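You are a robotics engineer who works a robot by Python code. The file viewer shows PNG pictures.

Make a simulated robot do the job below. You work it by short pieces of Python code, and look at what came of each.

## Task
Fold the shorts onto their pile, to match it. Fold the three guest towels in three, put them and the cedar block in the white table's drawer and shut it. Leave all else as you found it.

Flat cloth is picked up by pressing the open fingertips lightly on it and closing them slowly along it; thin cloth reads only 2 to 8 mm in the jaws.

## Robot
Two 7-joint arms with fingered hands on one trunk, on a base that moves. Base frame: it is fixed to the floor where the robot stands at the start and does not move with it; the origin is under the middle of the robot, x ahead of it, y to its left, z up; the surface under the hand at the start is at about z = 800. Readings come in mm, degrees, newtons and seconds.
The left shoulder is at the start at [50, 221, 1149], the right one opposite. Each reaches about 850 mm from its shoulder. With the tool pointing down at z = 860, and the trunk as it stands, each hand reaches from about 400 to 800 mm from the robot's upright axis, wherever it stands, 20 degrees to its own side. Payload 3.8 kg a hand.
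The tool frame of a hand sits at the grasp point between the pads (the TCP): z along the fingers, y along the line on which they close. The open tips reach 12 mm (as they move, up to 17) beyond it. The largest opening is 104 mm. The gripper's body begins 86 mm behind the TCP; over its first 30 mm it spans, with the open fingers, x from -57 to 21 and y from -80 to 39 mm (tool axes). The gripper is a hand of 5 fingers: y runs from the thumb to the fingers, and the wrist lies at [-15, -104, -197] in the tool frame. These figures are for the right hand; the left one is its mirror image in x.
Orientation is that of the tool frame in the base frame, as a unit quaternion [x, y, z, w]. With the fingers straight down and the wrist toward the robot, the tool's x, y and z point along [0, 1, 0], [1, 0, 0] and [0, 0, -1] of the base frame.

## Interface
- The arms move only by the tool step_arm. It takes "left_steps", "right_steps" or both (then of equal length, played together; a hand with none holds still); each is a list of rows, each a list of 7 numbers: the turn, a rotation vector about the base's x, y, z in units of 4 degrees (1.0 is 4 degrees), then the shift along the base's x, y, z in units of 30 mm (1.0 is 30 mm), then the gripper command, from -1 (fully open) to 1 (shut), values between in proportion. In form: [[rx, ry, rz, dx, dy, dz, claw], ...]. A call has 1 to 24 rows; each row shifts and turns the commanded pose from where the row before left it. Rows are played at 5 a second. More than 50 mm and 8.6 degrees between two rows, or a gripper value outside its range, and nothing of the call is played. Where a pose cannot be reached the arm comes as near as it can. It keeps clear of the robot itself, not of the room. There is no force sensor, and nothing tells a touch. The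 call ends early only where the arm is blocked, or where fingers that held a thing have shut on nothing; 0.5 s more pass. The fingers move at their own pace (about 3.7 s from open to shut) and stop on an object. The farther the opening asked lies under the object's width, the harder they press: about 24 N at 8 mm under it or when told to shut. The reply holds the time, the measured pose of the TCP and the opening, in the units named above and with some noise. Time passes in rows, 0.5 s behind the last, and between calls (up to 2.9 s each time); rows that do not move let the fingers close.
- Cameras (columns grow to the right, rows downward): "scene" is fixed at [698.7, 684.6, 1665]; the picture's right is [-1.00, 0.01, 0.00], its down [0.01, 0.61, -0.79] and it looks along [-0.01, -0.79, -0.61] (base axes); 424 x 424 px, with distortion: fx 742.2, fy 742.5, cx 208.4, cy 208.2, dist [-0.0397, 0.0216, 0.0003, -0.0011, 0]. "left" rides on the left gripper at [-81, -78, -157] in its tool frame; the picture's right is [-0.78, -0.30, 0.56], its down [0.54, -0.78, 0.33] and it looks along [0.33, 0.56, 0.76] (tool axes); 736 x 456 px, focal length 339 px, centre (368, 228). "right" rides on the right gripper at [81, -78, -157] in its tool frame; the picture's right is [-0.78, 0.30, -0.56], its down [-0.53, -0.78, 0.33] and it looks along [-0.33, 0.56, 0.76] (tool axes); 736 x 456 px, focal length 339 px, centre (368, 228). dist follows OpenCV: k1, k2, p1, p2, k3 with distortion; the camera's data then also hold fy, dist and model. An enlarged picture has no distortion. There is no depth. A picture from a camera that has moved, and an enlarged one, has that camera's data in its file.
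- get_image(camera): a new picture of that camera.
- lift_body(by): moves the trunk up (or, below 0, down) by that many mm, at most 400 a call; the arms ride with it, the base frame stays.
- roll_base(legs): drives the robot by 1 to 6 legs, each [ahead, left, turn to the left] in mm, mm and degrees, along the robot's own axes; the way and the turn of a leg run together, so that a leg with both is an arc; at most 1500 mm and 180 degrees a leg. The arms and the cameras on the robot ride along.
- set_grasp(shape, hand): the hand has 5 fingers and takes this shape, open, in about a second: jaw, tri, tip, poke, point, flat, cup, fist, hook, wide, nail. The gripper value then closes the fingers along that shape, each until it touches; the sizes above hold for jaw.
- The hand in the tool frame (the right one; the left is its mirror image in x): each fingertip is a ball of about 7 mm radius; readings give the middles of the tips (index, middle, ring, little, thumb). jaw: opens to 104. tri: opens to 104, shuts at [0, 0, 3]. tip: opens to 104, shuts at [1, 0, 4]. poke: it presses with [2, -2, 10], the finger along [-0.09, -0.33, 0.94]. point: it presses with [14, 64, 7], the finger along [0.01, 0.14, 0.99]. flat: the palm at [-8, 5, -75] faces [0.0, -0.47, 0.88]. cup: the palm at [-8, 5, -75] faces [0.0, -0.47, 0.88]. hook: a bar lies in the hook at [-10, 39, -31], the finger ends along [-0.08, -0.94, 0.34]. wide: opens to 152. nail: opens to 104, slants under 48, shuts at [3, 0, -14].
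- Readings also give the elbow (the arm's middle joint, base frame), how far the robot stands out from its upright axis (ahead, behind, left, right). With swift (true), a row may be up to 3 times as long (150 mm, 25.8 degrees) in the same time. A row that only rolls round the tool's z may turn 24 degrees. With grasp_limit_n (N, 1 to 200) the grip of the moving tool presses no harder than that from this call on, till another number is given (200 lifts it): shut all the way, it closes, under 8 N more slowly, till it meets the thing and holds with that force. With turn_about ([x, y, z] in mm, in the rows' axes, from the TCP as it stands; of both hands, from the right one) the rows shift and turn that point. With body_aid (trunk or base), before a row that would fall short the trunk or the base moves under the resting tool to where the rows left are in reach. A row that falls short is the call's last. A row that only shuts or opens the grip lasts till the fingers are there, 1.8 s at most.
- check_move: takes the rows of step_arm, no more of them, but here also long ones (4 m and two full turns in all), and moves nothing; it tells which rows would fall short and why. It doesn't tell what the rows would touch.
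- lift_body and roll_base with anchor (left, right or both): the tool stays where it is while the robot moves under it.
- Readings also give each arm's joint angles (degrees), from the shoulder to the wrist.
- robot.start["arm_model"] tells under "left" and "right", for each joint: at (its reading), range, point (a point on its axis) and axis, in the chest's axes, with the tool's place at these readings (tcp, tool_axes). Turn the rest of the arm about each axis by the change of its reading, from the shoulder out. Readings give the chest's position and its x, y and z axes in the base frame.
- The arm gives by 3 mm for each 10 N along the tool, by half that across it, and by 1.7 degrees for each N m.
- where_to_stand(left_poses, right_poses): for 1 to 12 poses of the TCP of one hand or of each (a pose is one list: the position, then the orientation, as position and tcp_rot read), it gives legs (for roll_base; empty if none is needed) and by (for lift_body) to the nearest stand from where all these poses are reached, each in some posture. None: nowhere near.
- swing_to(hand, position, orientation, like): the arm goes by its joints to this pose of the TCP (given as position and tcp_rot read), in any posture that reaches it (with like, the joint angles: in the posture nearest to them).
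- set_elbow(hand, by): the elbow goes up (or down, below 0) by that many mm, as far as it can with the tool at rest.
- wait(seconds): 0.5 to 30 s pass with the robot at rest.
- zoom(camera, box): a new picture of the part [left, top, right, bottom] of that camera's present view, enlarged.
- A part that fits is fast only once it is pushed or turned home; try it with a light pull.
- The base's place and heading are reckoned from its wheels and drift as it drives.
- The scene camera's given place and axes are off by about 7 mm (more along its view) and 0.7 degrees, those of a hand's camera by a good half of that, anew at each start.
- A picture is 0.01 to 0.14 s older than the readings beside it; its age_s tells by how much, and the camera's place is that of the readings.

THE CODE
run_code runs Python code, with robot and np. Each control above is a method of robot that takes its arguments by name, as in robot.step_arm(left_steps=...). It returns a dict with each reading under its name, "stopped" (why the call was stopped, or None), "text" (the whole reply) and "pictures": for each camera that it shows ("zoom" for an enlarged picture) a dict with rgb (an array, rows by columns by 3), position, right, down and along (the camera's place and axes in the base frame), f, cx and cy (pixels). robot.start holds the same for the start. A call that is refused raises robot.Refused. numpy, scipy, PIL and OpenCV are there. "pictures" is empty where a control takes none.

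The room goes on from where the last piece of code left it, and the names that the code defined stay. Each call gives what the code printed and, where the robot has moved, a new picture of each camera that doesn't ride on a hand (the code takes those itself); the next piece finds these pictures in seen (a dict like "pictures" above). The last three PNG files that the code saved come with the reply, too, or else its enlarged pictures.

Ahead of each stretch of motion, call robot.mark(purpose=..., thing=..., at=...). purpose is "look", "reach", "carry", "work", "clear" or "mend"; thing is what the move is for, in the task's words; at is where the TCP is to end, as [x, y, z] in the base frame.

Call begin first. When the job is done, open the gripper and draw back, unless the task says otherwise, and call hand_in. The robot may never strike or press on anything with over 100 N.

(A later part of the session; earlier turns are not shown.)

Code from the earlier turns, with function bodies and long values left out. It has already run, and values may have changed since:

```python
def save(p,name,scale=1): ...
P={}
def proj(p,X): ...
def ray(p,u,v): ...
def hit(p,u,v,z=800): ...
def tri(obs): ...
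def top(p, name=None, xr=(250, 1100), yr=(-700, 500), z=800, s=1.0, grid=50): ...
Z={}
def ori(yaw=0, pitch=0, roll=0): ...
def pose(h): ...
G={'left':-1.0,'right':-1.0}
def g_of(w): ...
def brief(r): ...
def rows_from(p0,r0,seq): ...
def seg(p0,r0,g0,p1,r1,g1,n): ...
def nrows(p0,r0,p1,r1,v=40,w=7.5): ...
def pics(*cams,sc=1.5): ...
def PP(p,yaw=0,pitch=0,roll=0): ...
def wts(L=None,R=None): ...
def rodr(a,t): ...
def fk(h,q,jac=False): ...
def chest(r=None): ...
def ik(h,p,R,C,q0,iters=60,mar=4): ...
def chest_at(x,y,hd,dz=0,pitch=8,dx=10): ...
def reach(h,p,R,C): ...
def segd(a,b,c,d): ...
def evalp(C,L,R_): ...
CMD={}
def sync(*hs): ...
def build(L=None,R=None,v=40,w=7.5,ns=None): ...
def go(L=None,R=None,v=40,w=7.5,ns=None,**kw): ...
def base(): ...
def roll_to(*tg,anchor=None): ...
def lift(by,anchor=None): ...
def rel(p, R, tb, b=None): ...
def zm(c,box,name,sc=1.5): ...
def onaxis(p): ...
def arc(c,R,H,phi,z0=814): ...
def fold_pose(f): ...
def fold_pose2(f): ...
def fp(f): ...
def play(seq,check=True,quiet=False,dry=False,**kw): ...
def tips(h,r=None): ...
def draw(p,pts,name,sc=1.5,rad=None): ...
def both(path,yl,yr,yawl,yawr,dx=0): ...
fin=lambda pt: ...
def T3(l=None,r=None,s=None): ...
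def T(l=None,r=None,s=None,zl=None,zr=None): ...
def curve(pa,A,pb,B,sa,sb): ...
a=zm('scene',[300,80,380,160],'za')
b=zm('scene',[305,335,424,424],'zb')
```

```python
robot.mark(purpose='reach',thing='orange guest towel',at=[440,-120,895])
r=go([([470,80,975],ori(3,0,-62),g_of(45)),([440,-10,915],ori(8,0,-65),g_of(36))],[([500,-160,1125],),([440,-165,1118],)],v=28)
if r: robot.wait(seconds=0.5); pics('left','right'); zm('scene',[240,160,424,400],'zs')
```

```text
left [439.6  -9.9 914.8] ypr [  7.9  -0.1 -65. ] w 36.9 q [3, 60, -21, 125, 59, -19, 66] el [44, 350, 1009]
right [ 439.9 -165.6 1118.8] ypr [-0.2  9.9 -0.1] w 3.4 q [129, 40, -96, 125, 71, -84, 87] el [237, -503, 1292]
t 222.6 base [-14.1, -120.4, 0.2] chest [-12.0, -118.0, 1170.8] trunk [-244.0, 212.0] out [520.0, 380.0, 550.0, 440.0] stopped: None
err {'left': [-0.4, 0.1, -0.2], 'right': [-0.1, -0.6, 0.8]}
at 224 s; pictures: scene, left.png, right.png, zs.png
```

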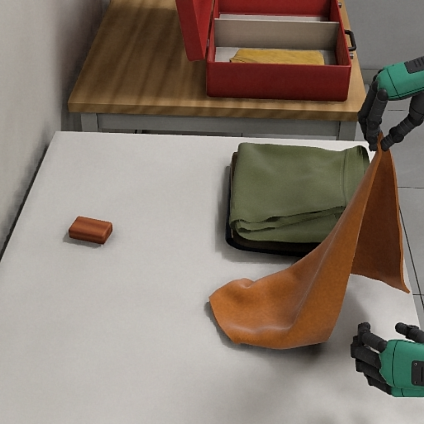

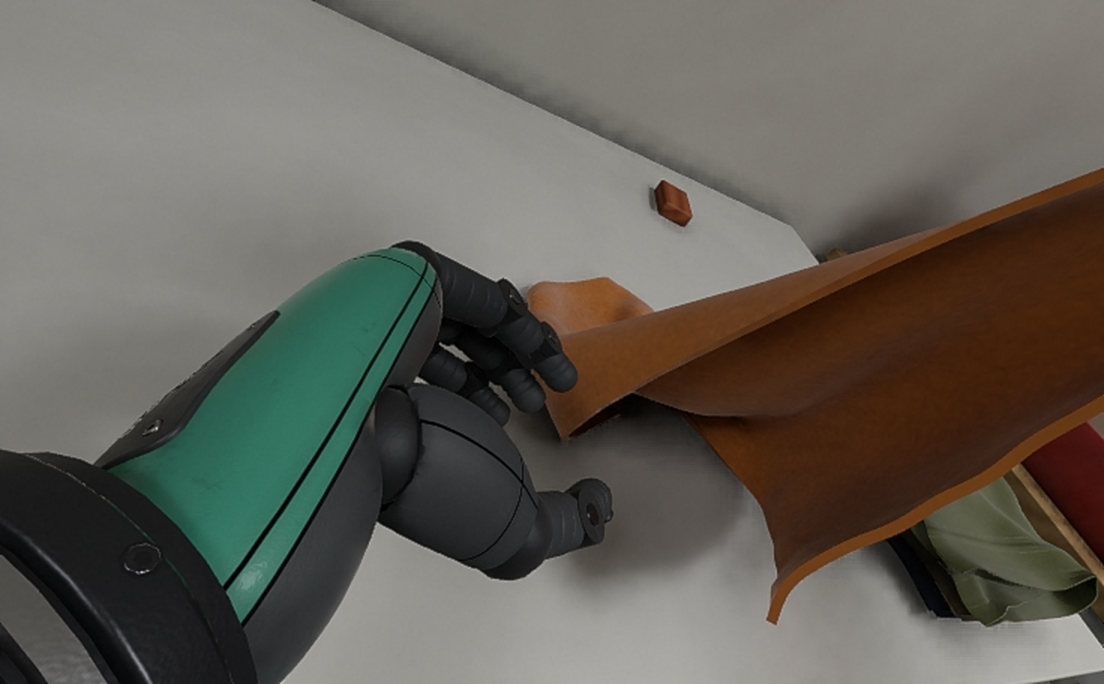

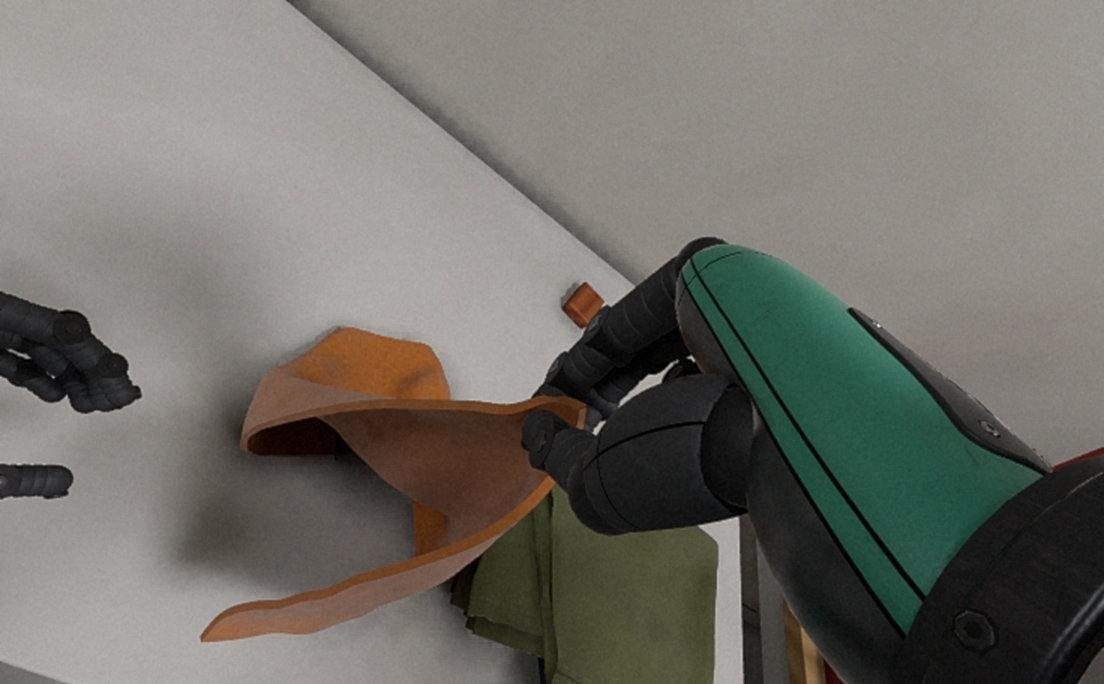

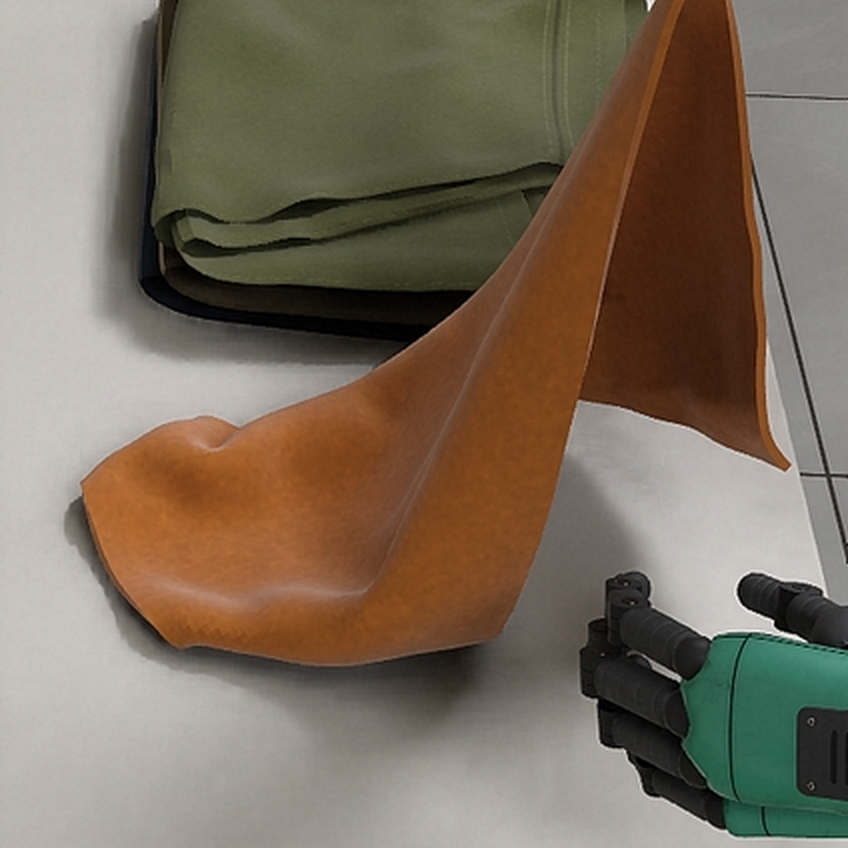

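```python
def shifted(p,X,uv):
    # copy of a picture whose camera is shifted (across its ray) so that the known point X falls on uv
    q=dict(p); d=ray(p,*uv); w=np.asarray(X)-p['position']; q['position']=p['position']+(w-d*(w@d)); return q
th=tips('left')[4]
prc=shifted(P['right'],th,(60/1.5,481/1.5)); zsc=shifted(Z['zs'],th,(753/2,590/2))
print(prc['position']-P['right']['position'],zsc['position']-Z['zs']['position'])
D,e=tri([(P['left'],772/1.5,622/1.5),(prc,203/1.5,640/1.5),(zsc,787/2,468/2)]); print(D.round(0),np.round(e,1))
print('AD',curve(P['left'],[(785,580),(830,555),(900,522)],prc,[(203,640),(220,612),(290,600),(400,565),(500,530)],1.5,1.5))
print('DC',curve(P['left'],[(777,575),(765,510),(720,455)],zsc,[(787,468),(740,450),(690,422),(580,400)],1.5,2))
```

```text
[ 2.53239487 -0.09357827  0.5342338 ] [-12.78274487   6.0456981   -1.07237568]
[ 375. -116.  886.] [2.8 0.8 3.4]
AD [([388.0, -118.0, 903.0], np.float64(0.0)), ([392.0, -128.0, 922.0], np.float64(0.0)), ([394.0, -137.0, 950.0], np.float64(0.0))]
DC [([402.0, -167.0, 862.0], np.float64(0.8)), ([418.0, -120.0, 906.0], np.float64(0.7)), ([407.0, -31.0, 964.0], np.float64(0.0))]
at 224 s; pictures: none, as the robot has not moved
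```

```python
Rl=ori(22,-6,-68); zt=Rl.apply([0,0,1]); pin=np.array([391,-136,894.])
robot.mark(purpose='reach',thing='orange guest towel',at=(pin-3*zt).round(0).tolist())
r=go([(pin-62*zt,Rl,g_of(46)),(pin-3*zt,)],v=[25,14])
if r: zm('left',[280,170,520,400],'zl'); zm('right',[50,300,270,456],'zr'); zm('scene',[340,230,424,340],'zs')
```

```text
left [ 390.  -133.4  895.1] ypr [ 22.2  -6.  -67.9] w 45.6 q [-13, 16, -26, 133, 3, -40, 82] el [-47, 168, 891]
right [ 439.8 -165.7 1118.6] ypr [-0.2  9.9 -0.1] w 3.4 q [128, 40, -96, 125, 71, -84, 87] el [237, -503, 1292]
t 226.1 base [-14.1, -120.4, 0.2] chest [-12.3, -118.1, 1172.0] trunk [-244.0, 212.0] out [500.0, 380.0, 350.0, 440.0] stopped: None
err {'left': [-0.1, -0.0, -0.0]}
at 226 s; pictures: scene, zl.png, zr.png, zs.png
```

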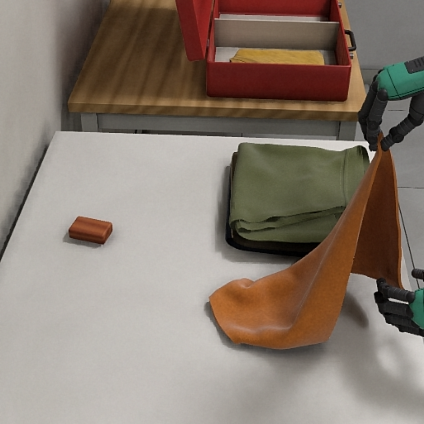

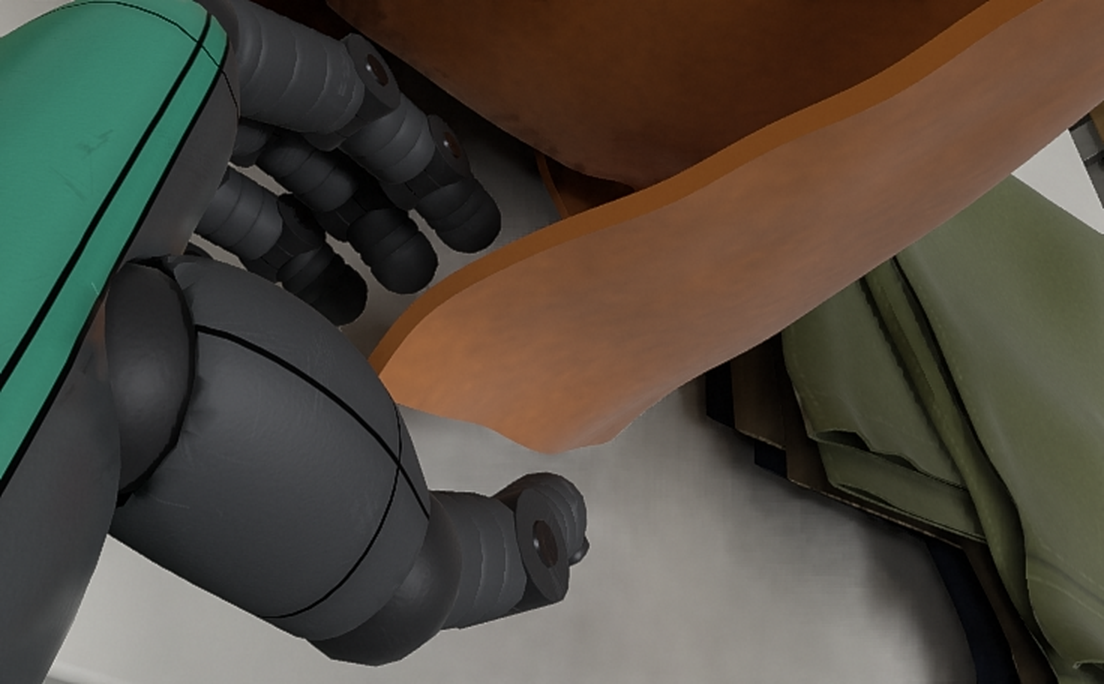

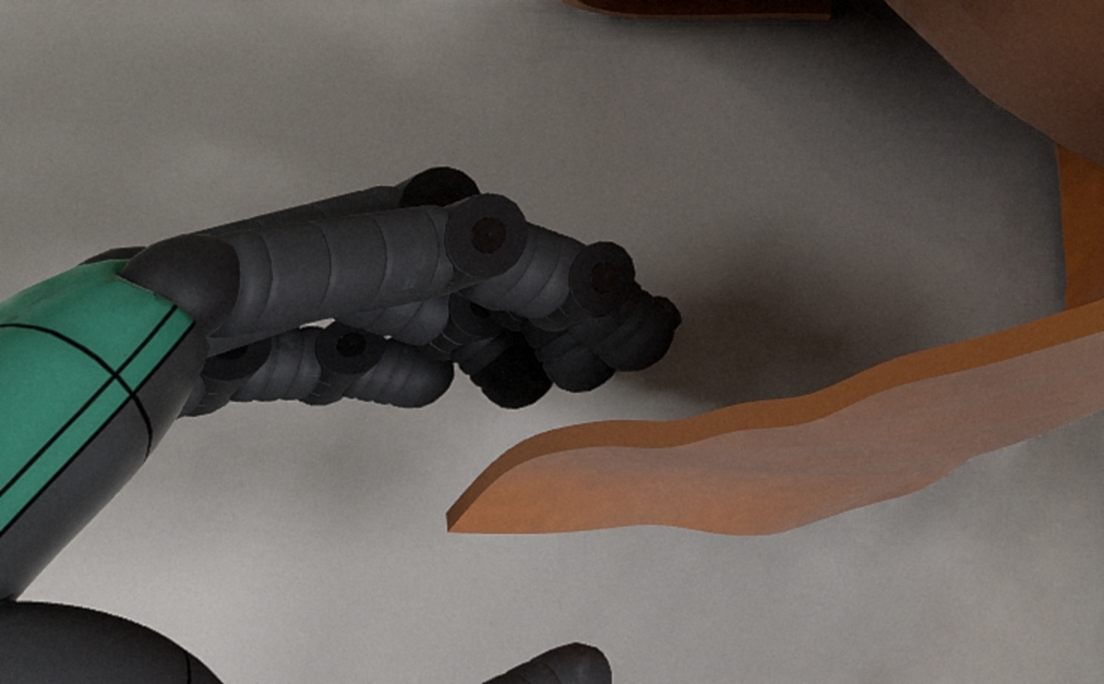

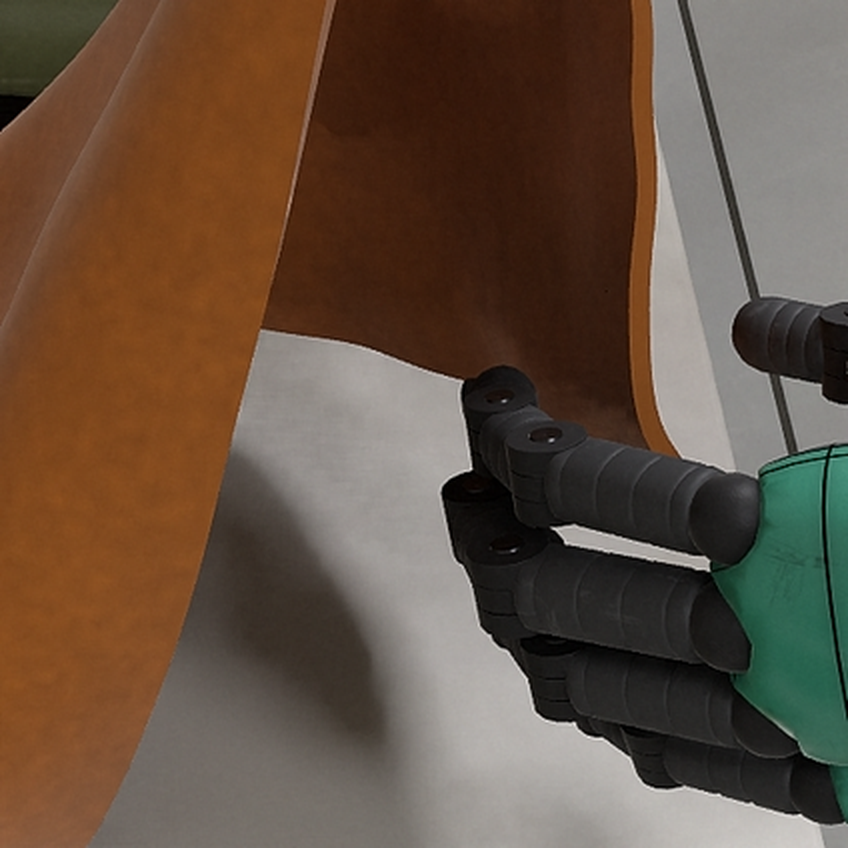

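```python
r=go([(None,None,1.0),(None,)],ns=[6,1],quiet=True); print(r['left_width'],r['left_fingertips'])
robot.mark(purpose='work',thing='orange guest towel',at=[440,10,1230])
if r['left_width']>1:
    r=go([([400,-70,925],ori(12,-3,-60)),([420,-5,1010],ori(-5,0,-40)),([440,10,1120],ori(-20,5,-20))],[([440,-175,1118],ori(-10,8)),([440,-200,1118],ori(-35,4)),([440,-212,1120],ori(-55,0))],v=28)
    if r: lift(120)
    pics('left','right')
```

```text
0.0 [[-7.2, 10.1, 4.9], [12.9, 2.1, 4.4], [27.9, 1.0, 0.3], [42.1, 2.5, -11.8], [-0.7, -5.0, 1.4]]
at 231 s; pictures: scene
```

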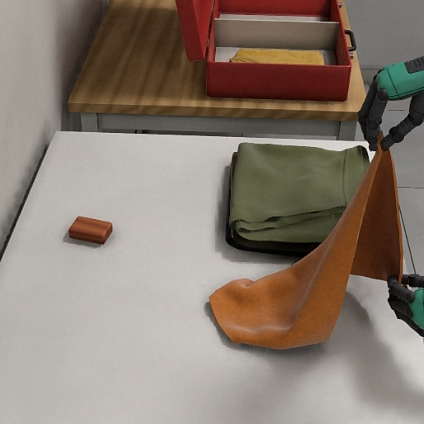

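```python
zm('left',[320,220,480,360],'zl'); zm('right',[90,340,230,456],'zr'); zm('scene',[370,255,424,320],'zs')
```

```text
at 231 s; pictures: zl.png, zr.png, zs.png
```

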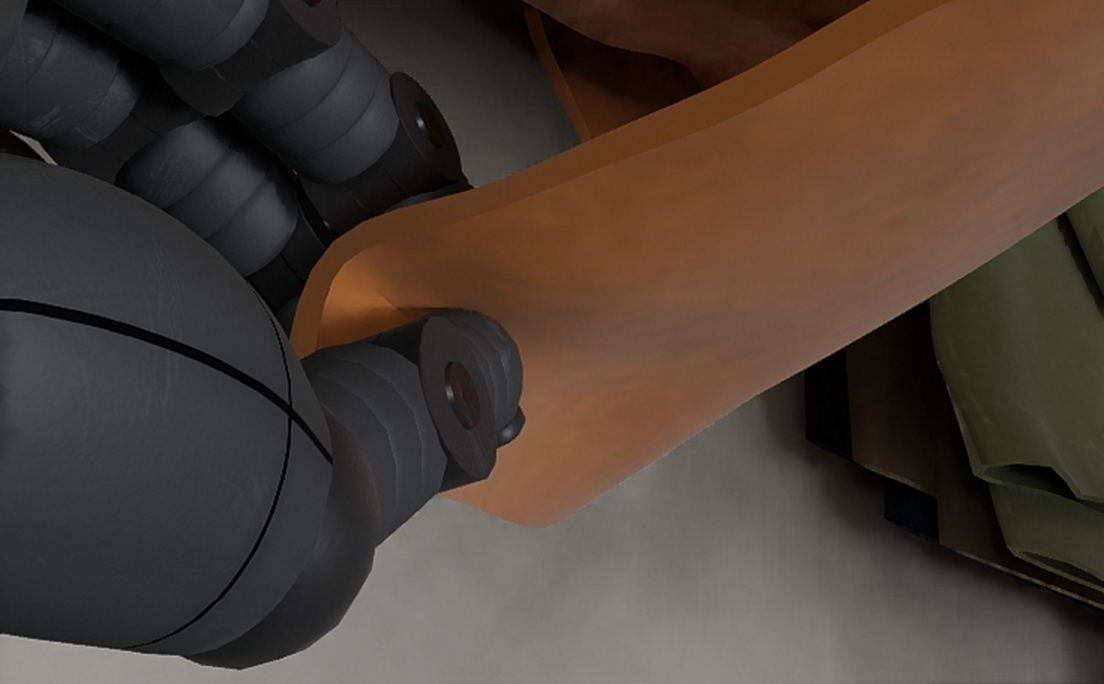

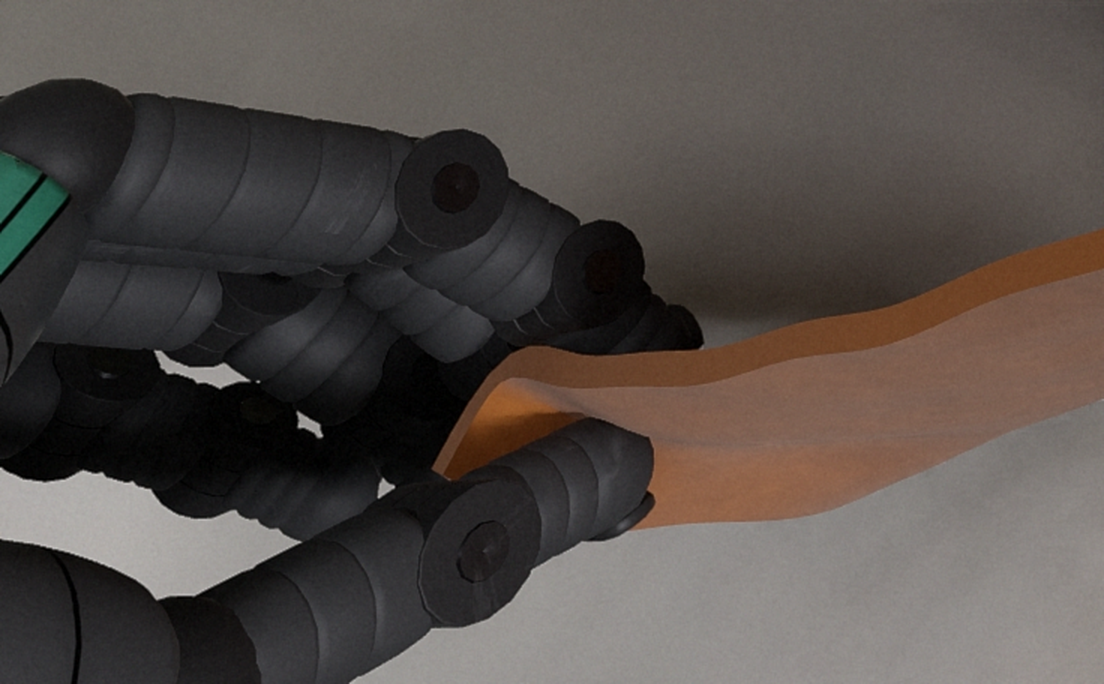

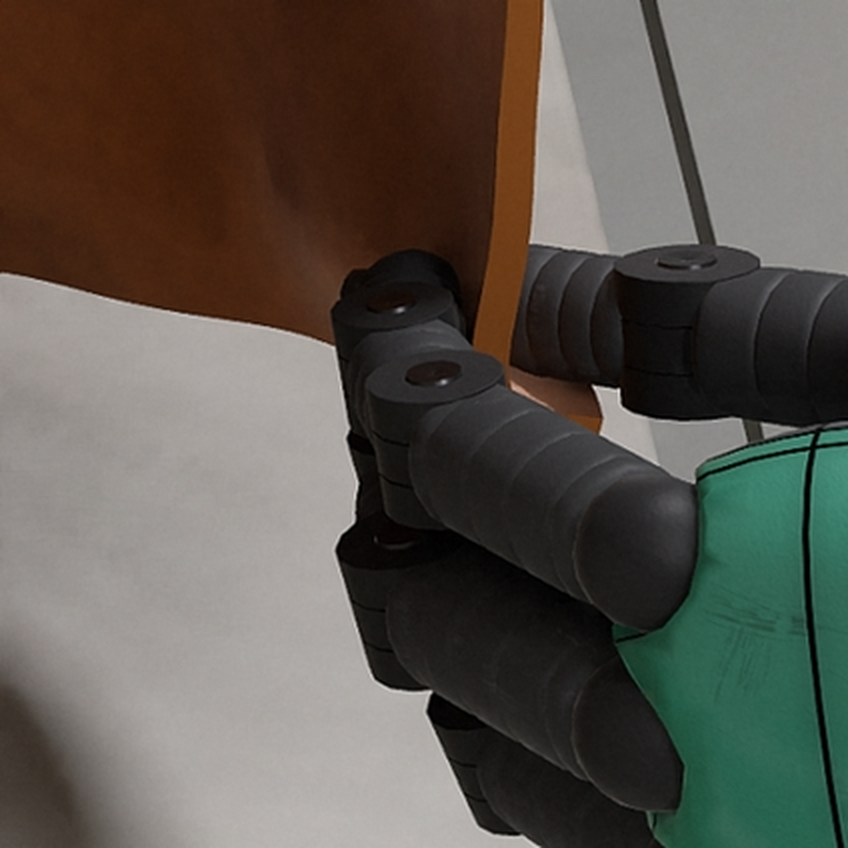

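```python
r=go([([400,-70,925],ori(12,-3,-60)),([420,-5,1010],ori(-5,0,-40)),([440,10,1120],ori(-20,5,-20))],[([440,-175,1118],ori(-10,8)),([440,-200,1118],ori(-35,4)),([440,-212,1120],ori(-55,0))],v=28)
if r: lift(120)
pics('left','right')
```

```text
left [ 439.9   10.1 1119.4] ypr [-20.1   4.8 -19.9] w 0.0 q [60, 49, -24, 122, 76, -88, 40] el [202, 318, 1071]
right [ 440.6 -211.9 1120.4] ypr [-55.1   0.    0.1] w 3.3 q [141, 24, -111, 105, 98, -102, 124] el [235, -435, 1352]
t 233.8 base [-14.1, -120.4, 0.2] chest [-12.0, -118.2, 1171.4] trunk [-244.0, 212.0] out [510.0, 380.0, 520.0, 390.0] stopped: None
err {'left': [-0.1, 0.1, -0.6], 'right': [0.6, 0.1, 0.4]}
left [ 440.    10.2 1238.1] ypr [-20.    4.8 -19.9] w 0.0 q [56, 46, -26, 117, 74, -87, 36] el [184, 307, 1192]
right [ 440.2 -211.7 1239.7] ypr [-54.8   0.    0.1] w 3.3 q [116, 26, -94, 100, 82, -115, 121] el [251, -442, 1407]
t 236.1 base [-14.1, -120.4, 0.2] chest [-39.7, -118.2, 1294.1] trunk [-364.0, 92.0] out [510.0, 380.0, 500.0, 390.0] stopped: None
at 238 s; pictures: scene, left.png, right.png
```

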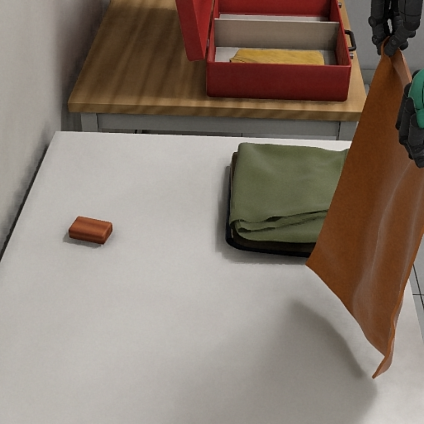

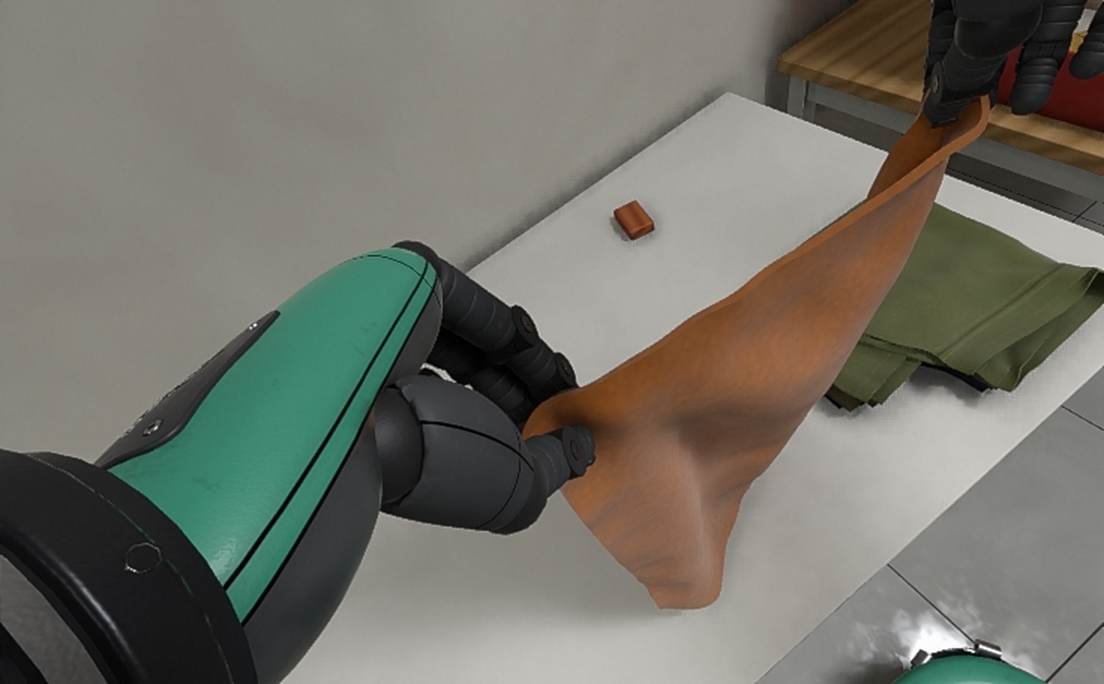

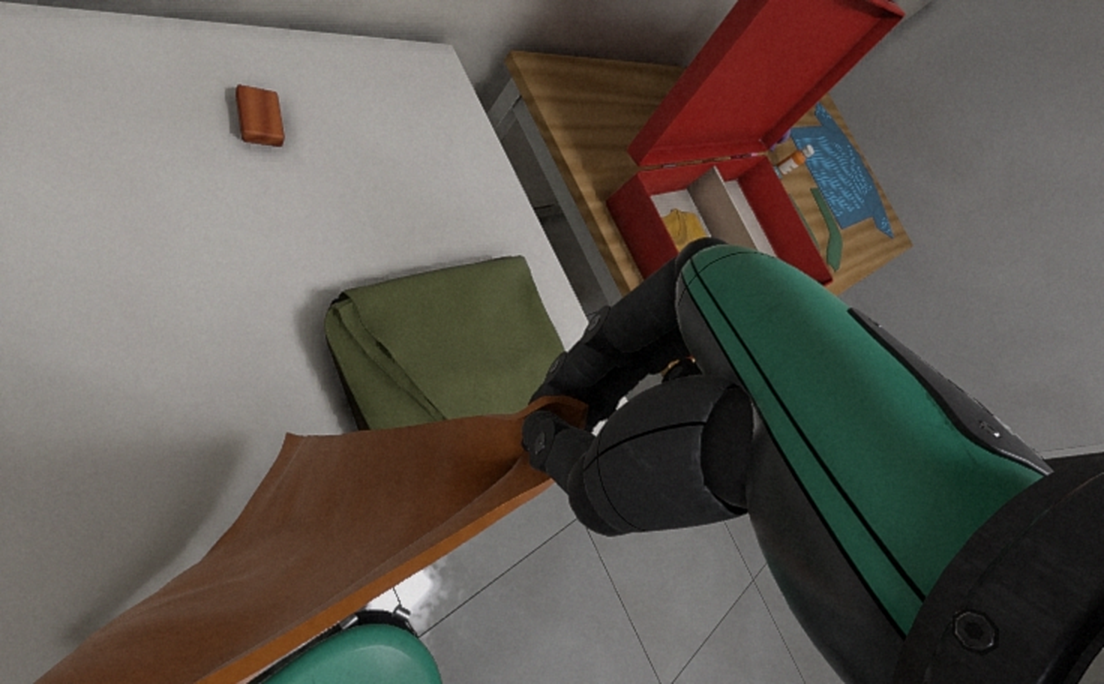

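```python
SC=np.array([-12.5,5,-1.])
def scn(p): q=dict(p); q['position']=np.asarray(p['position'])+SC; return q
sc=scn(robot.get_image(camera='scene')['pictures']['scene'])
print('B',tri([(sc,305,263),(P['right'],287/1.5,433/1.5)])); print('C',tri([(sc,373,378),(P['left'],657/1.5,607/1.5)]))
```

```text
B (array([ 522.01074919, -209.94978724,  862.13782193]), [np.float64(2.601236643596871), np.float64(2.601236643597051)])
C (array([446.05421439,  18.1019104 , 846.74372857]), [np.float64(2.9675585478183466), np.float64(2.9675585478183577)])
at 240 s; pictures: none, as the robot has not moved
```

```python
robot.mark(purpose='work',thing='orange guest towel',at=[830,-100,945])
lift(-40)
r=go([([495,14,1142],ori(-22,0,-15))],[([495,-214,1142],ori(-62,-4))],v=14,quiet=True)
if r:
    roll_to((135,-120,0))
    pics('left','right')
```

```text
left [ 438.8   10.1 1201.4] ypr [-20.    5.  -20.1] w 0.0 q [56, 45, -23, 118, 73, -89, 37] el [192, 303, 1146]
right [ 439.3 -212.  1201.4] ypr [-54.8  -0.    0.3] w 3.3 q [119, 27, -94, 102, 83, -115, 122] el [255, -444, 1369]
t 240.9 base [-14.1, -120.4, 0.2] chest [-34.1, -118.3, 1253.3] trunk [-324.0, 132.0] out [510.0, 380.0, 500.0, 390.0] stopped: None
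left [ 647.5   13.6 1138.8] ypr [-22.2  -0.2 -14.8] w 0.0 q [58, 40, -32, 105, 67, -87, 26] el [360, 281, 1140]
right [ 646.3 -214.  1139.9] ypr [-62.1  -4.   -0.3] w 3.3 q [122, 20, -112, 89, 90, -100, 123] el [408, -414, 1381]
t 245.3 base [132.6, -116.3, -0.1] chest [118.4, -117.1, 1252.5] trunk [-324.0, 133.0] out [570.0, 390.0, 480.0, 370.0] stopped: None
at 247 s; pictures: scene, left.png, right.png
```

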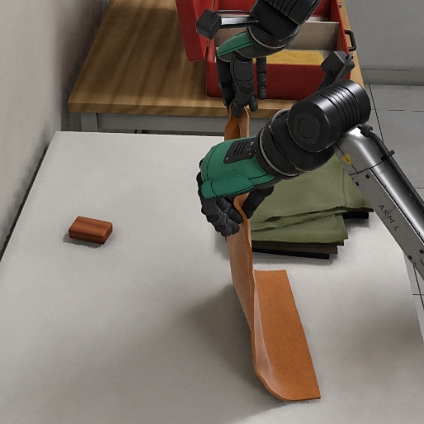

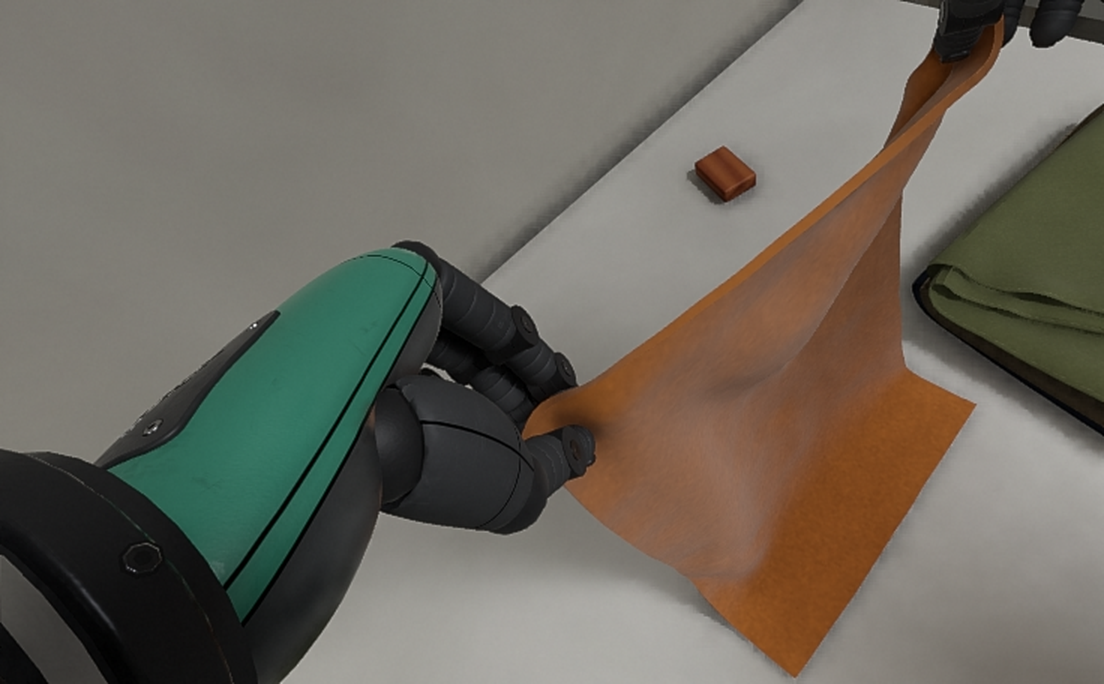

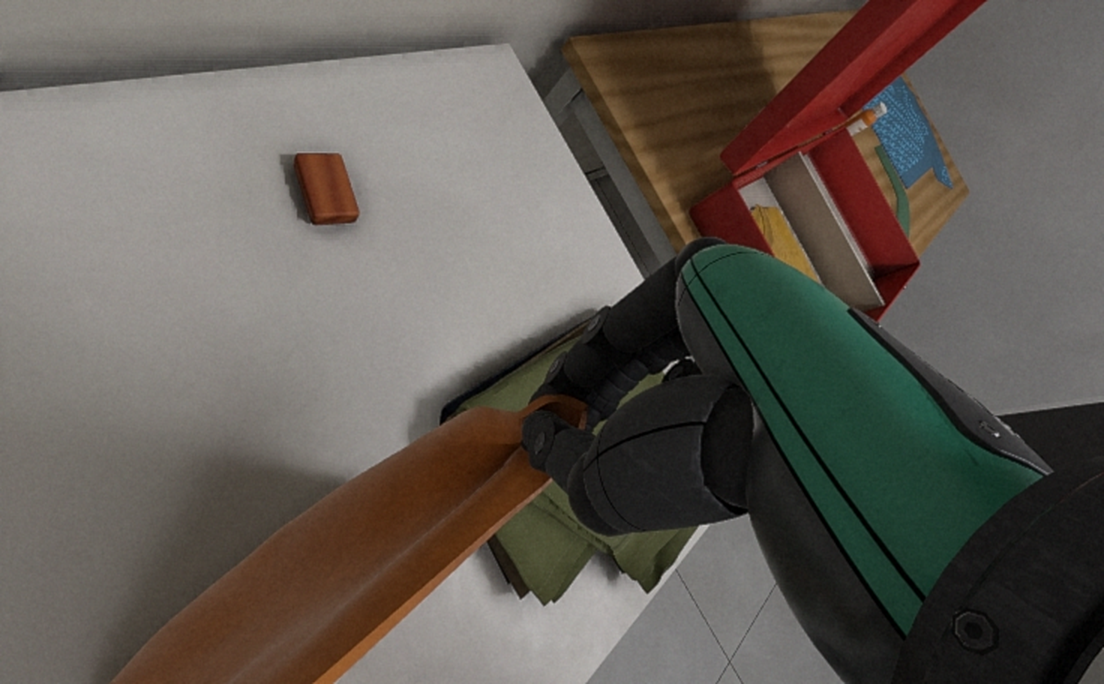

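```python
pl=P['left']; a=hit(pl,795/1.5,677/1.5,806); b=hit(pl,975/1.5,404/1.5,806); print(a.round(0),b.round(0),np.linalg.norm(a-b))
sc=scn(robot.get_image(camera='scene')['pictures']['scene']); print(hit(sc,320,397,806).round(0),hit(sc,286,270,806).round(0))
r=go([([735,12,1052],ori(-22,0,-12))],[([733,-216,1052],ori(-66,-8))],v=22,quiet=True)
if r:
    lift(-140,anchor='both')
    print(go([([830,8,958],ori(-22,0,-10))],[([826,-220,958],ori(-68,-10))],v=22,dry=True))
    pics('left')
```

```text
[519.  17. 806.] [ 551. -254.  806.] 273.77938360809566
[519.  16. 806.] [ 543. -254.  806.]
left [ 732.8   11.9 1054.7] ypr [-22.    0.4 -12. ] w 0.0 q [80, 31, -33, 90, 64, -93, 21] el [444, 241, 1032]
right [ 730.6 -215.4 1053.3] ypr [-66.   -7.8   0.2] w 3.3 q [130, 15, -107, 68, 92, -104, 112] el [454, -385, 1234]
t 252.8 base [127.6, -117.7, -0.1] chest [156.1, -117.0, 1110.2] trunk [-184.0, 273.0] out [660.0, 390.0, 440.0, 360.0] stopped: None
CHECK n=7 ['every row is in reach']
True
at 253 s; pictures: scene, left.png
```

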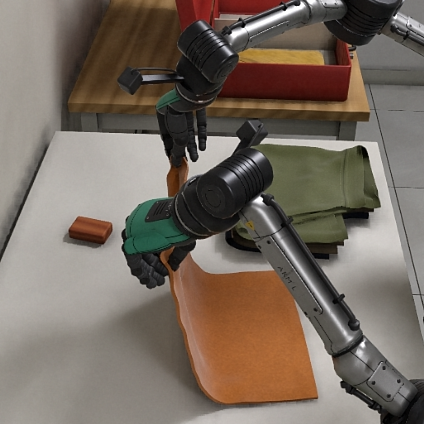

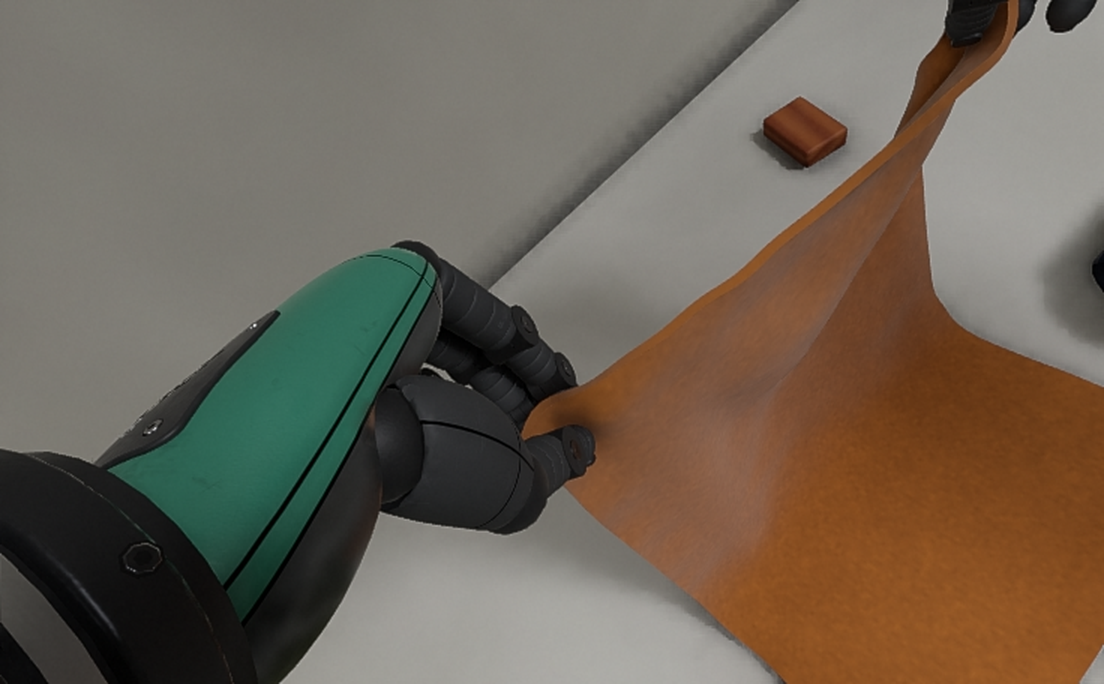

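```python
zs=scn(zm('scene',[140,225,340,424],'zs'))
draw(zs,tips('left'),'zs.png',2,7)
```

```text
at 253 s; pictures: zs.png
```

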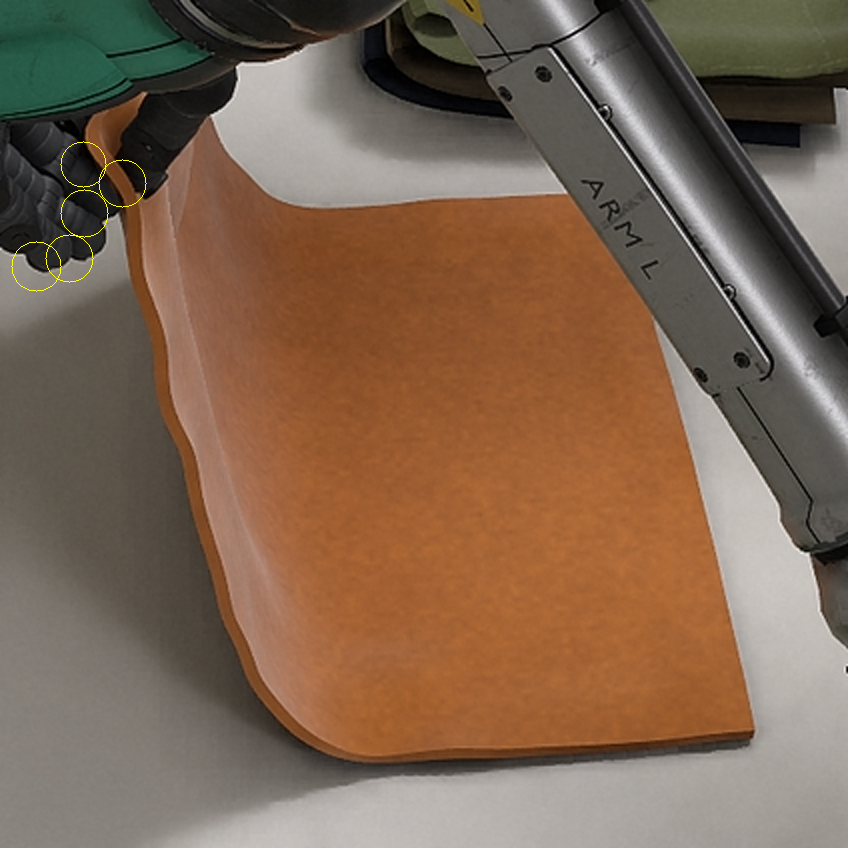

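```python
def hity(p,u,v,y): d=ray(p,u,v); o=np.asarray(p['position'],float); return o+d*(y-o[1])/d[1]
E=[(753,734),(560,749),(400,757),(345,754),(295,730),(255,680),(220,590),(185,460),(160,360),(135,260),(128,195),(92,135)]
ys=[15,19,22,22,22,22,22,22,22,22,20,20]
Q=np.array([hity(zs,u/2,v/2,y) for (u,v),y in zip(E,ys)]); print(Q.round(0)); print(np.linalg.norm(np.diff(Q,axis=0),axis=1).cumsum().round(0))
print([hit(zs,u/2,v/2,805).round(0) for u,v in E[:3]+[(570,197),(320,209)]])
```

```text
[[ 522.   15.  803.]
 [ 587.   19.  801.]
 [ 641.   22.  801.]
 [ 660.   22.  803.]
 [ 677.   22.  816.]
 [ 690.   22.  842.]
 [ 701.   22.  887.]
 [ 711.   22.  947.]
 [ 718.   22.  990.]
 [ 724.   22. 1032.]
 [ 725.   20. 1055.]
 [ 735.   20. 1078.]]
[ 66. 120. 139. 160. 189. 235. 296. 340. 382. 405. 430.]
[array([522.,  17., 805.]), array([588.,  22., 805.]), array([642.,  25., 805.]), array([ 562., -252.,  805.]), array([ 663., -246.,  805.])]
at 253 s; pictures: none, as the robot has not moved
```

```python
import inspect
pics('scene','left','right')
print(pose('left'), pose('right'), CMD, G)
```

```text
(array([ 732.8,   11.9, 1054.7]), Rotation.from_matrix(array([[ 0.36772502,  0.92711453, -0.07236684],
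                            [ 0.90638918, -0.37472807, -0.19503211],
                            [-0.20793499,  0.00612567, -0.97812347]]))) (array([ 730.6, -215.4, 1053.3]), Rotation.from_matrix(array([[ 0.91401899,  0.40243266, -0.05115903],
                            [ 0.40564847, -0.90532949,  0.1258087 ],
                            [ 0.00431375, -0.13574413, -0.99073454]]))) {'left': (array([ 732.8,   11.9, 1054.7]), Rotation.from_matrix(array([[ 0.36772502,  0.92711453, -0.07236684],
                            [ 0.90638918, -0.37472807, -0.19503211],
                            [-0.20793499,  0.00612567, -0.97812347]]))), 'right': (array([ 730.6, -215.4, 1053.3]), Rotation.from_matrix(array([[ 0.91401899,  0.40243266, -0.05115903],
                            [ 0.40564847, -0.90532949,  0.1258087 ],
                            [ 0.00431375, -0.13574413, -0.99073454]])))} {'left': np.float64(1.0), 'right': np.float64(1.0)}
at 253 s; pictures: scene.png, left.png, right.png
```

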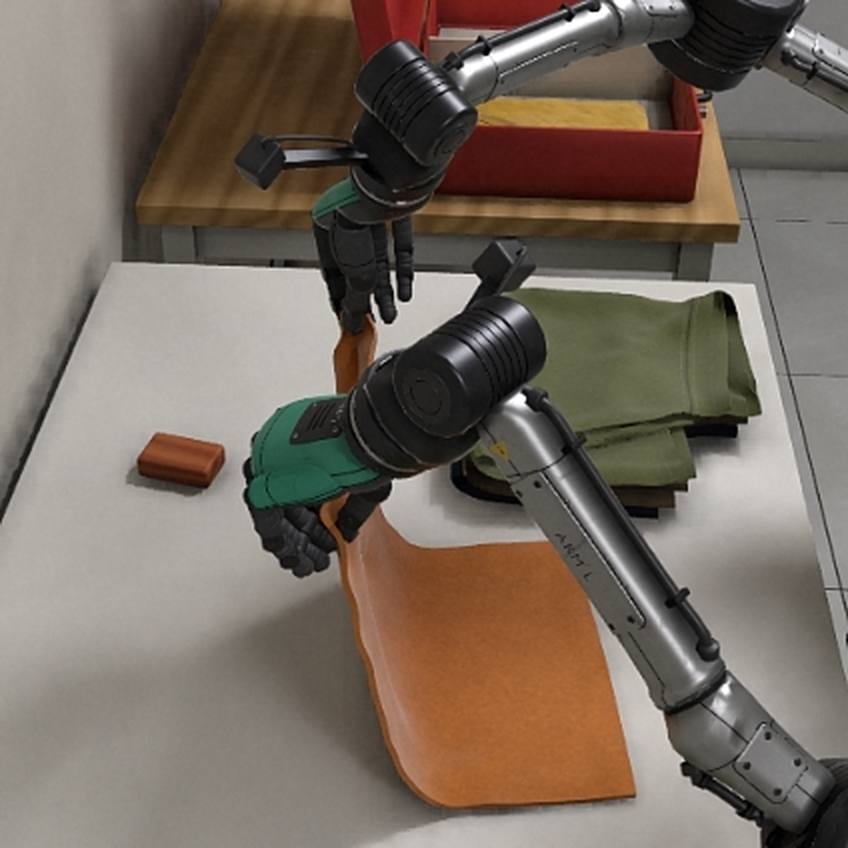

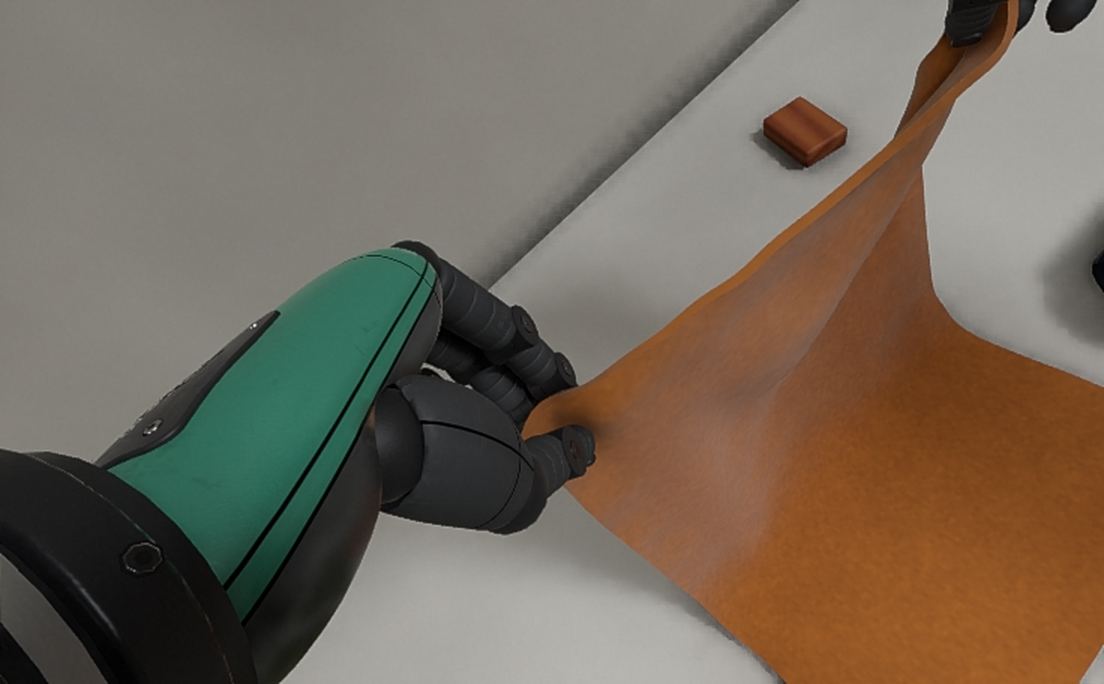

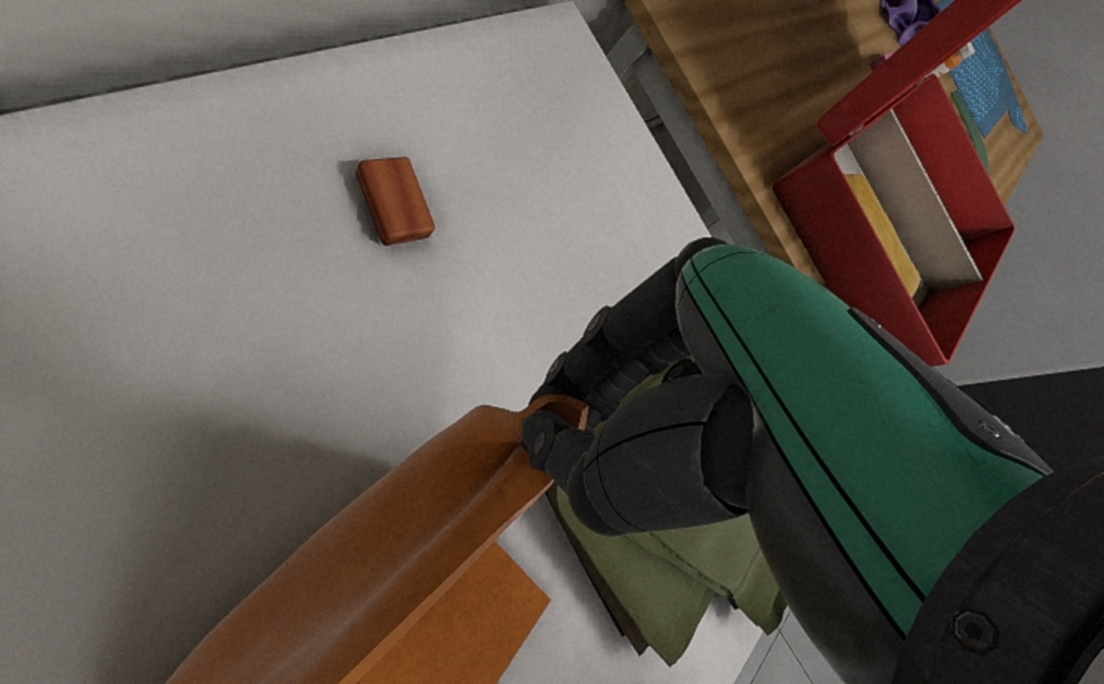

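```python
p=zm('scene',[150,200,374,424],'z1')
top(scn(p),'t1.png',xr=(400,900),yr=(-350,100),z=805,s=1.6)
top(P['left'],'t2.png',xr=(400,900),yr=(-350,100),z=805,s=1.6)
```

```text
at 253 s; pictures: z1.png, t1.png, t2.png
```

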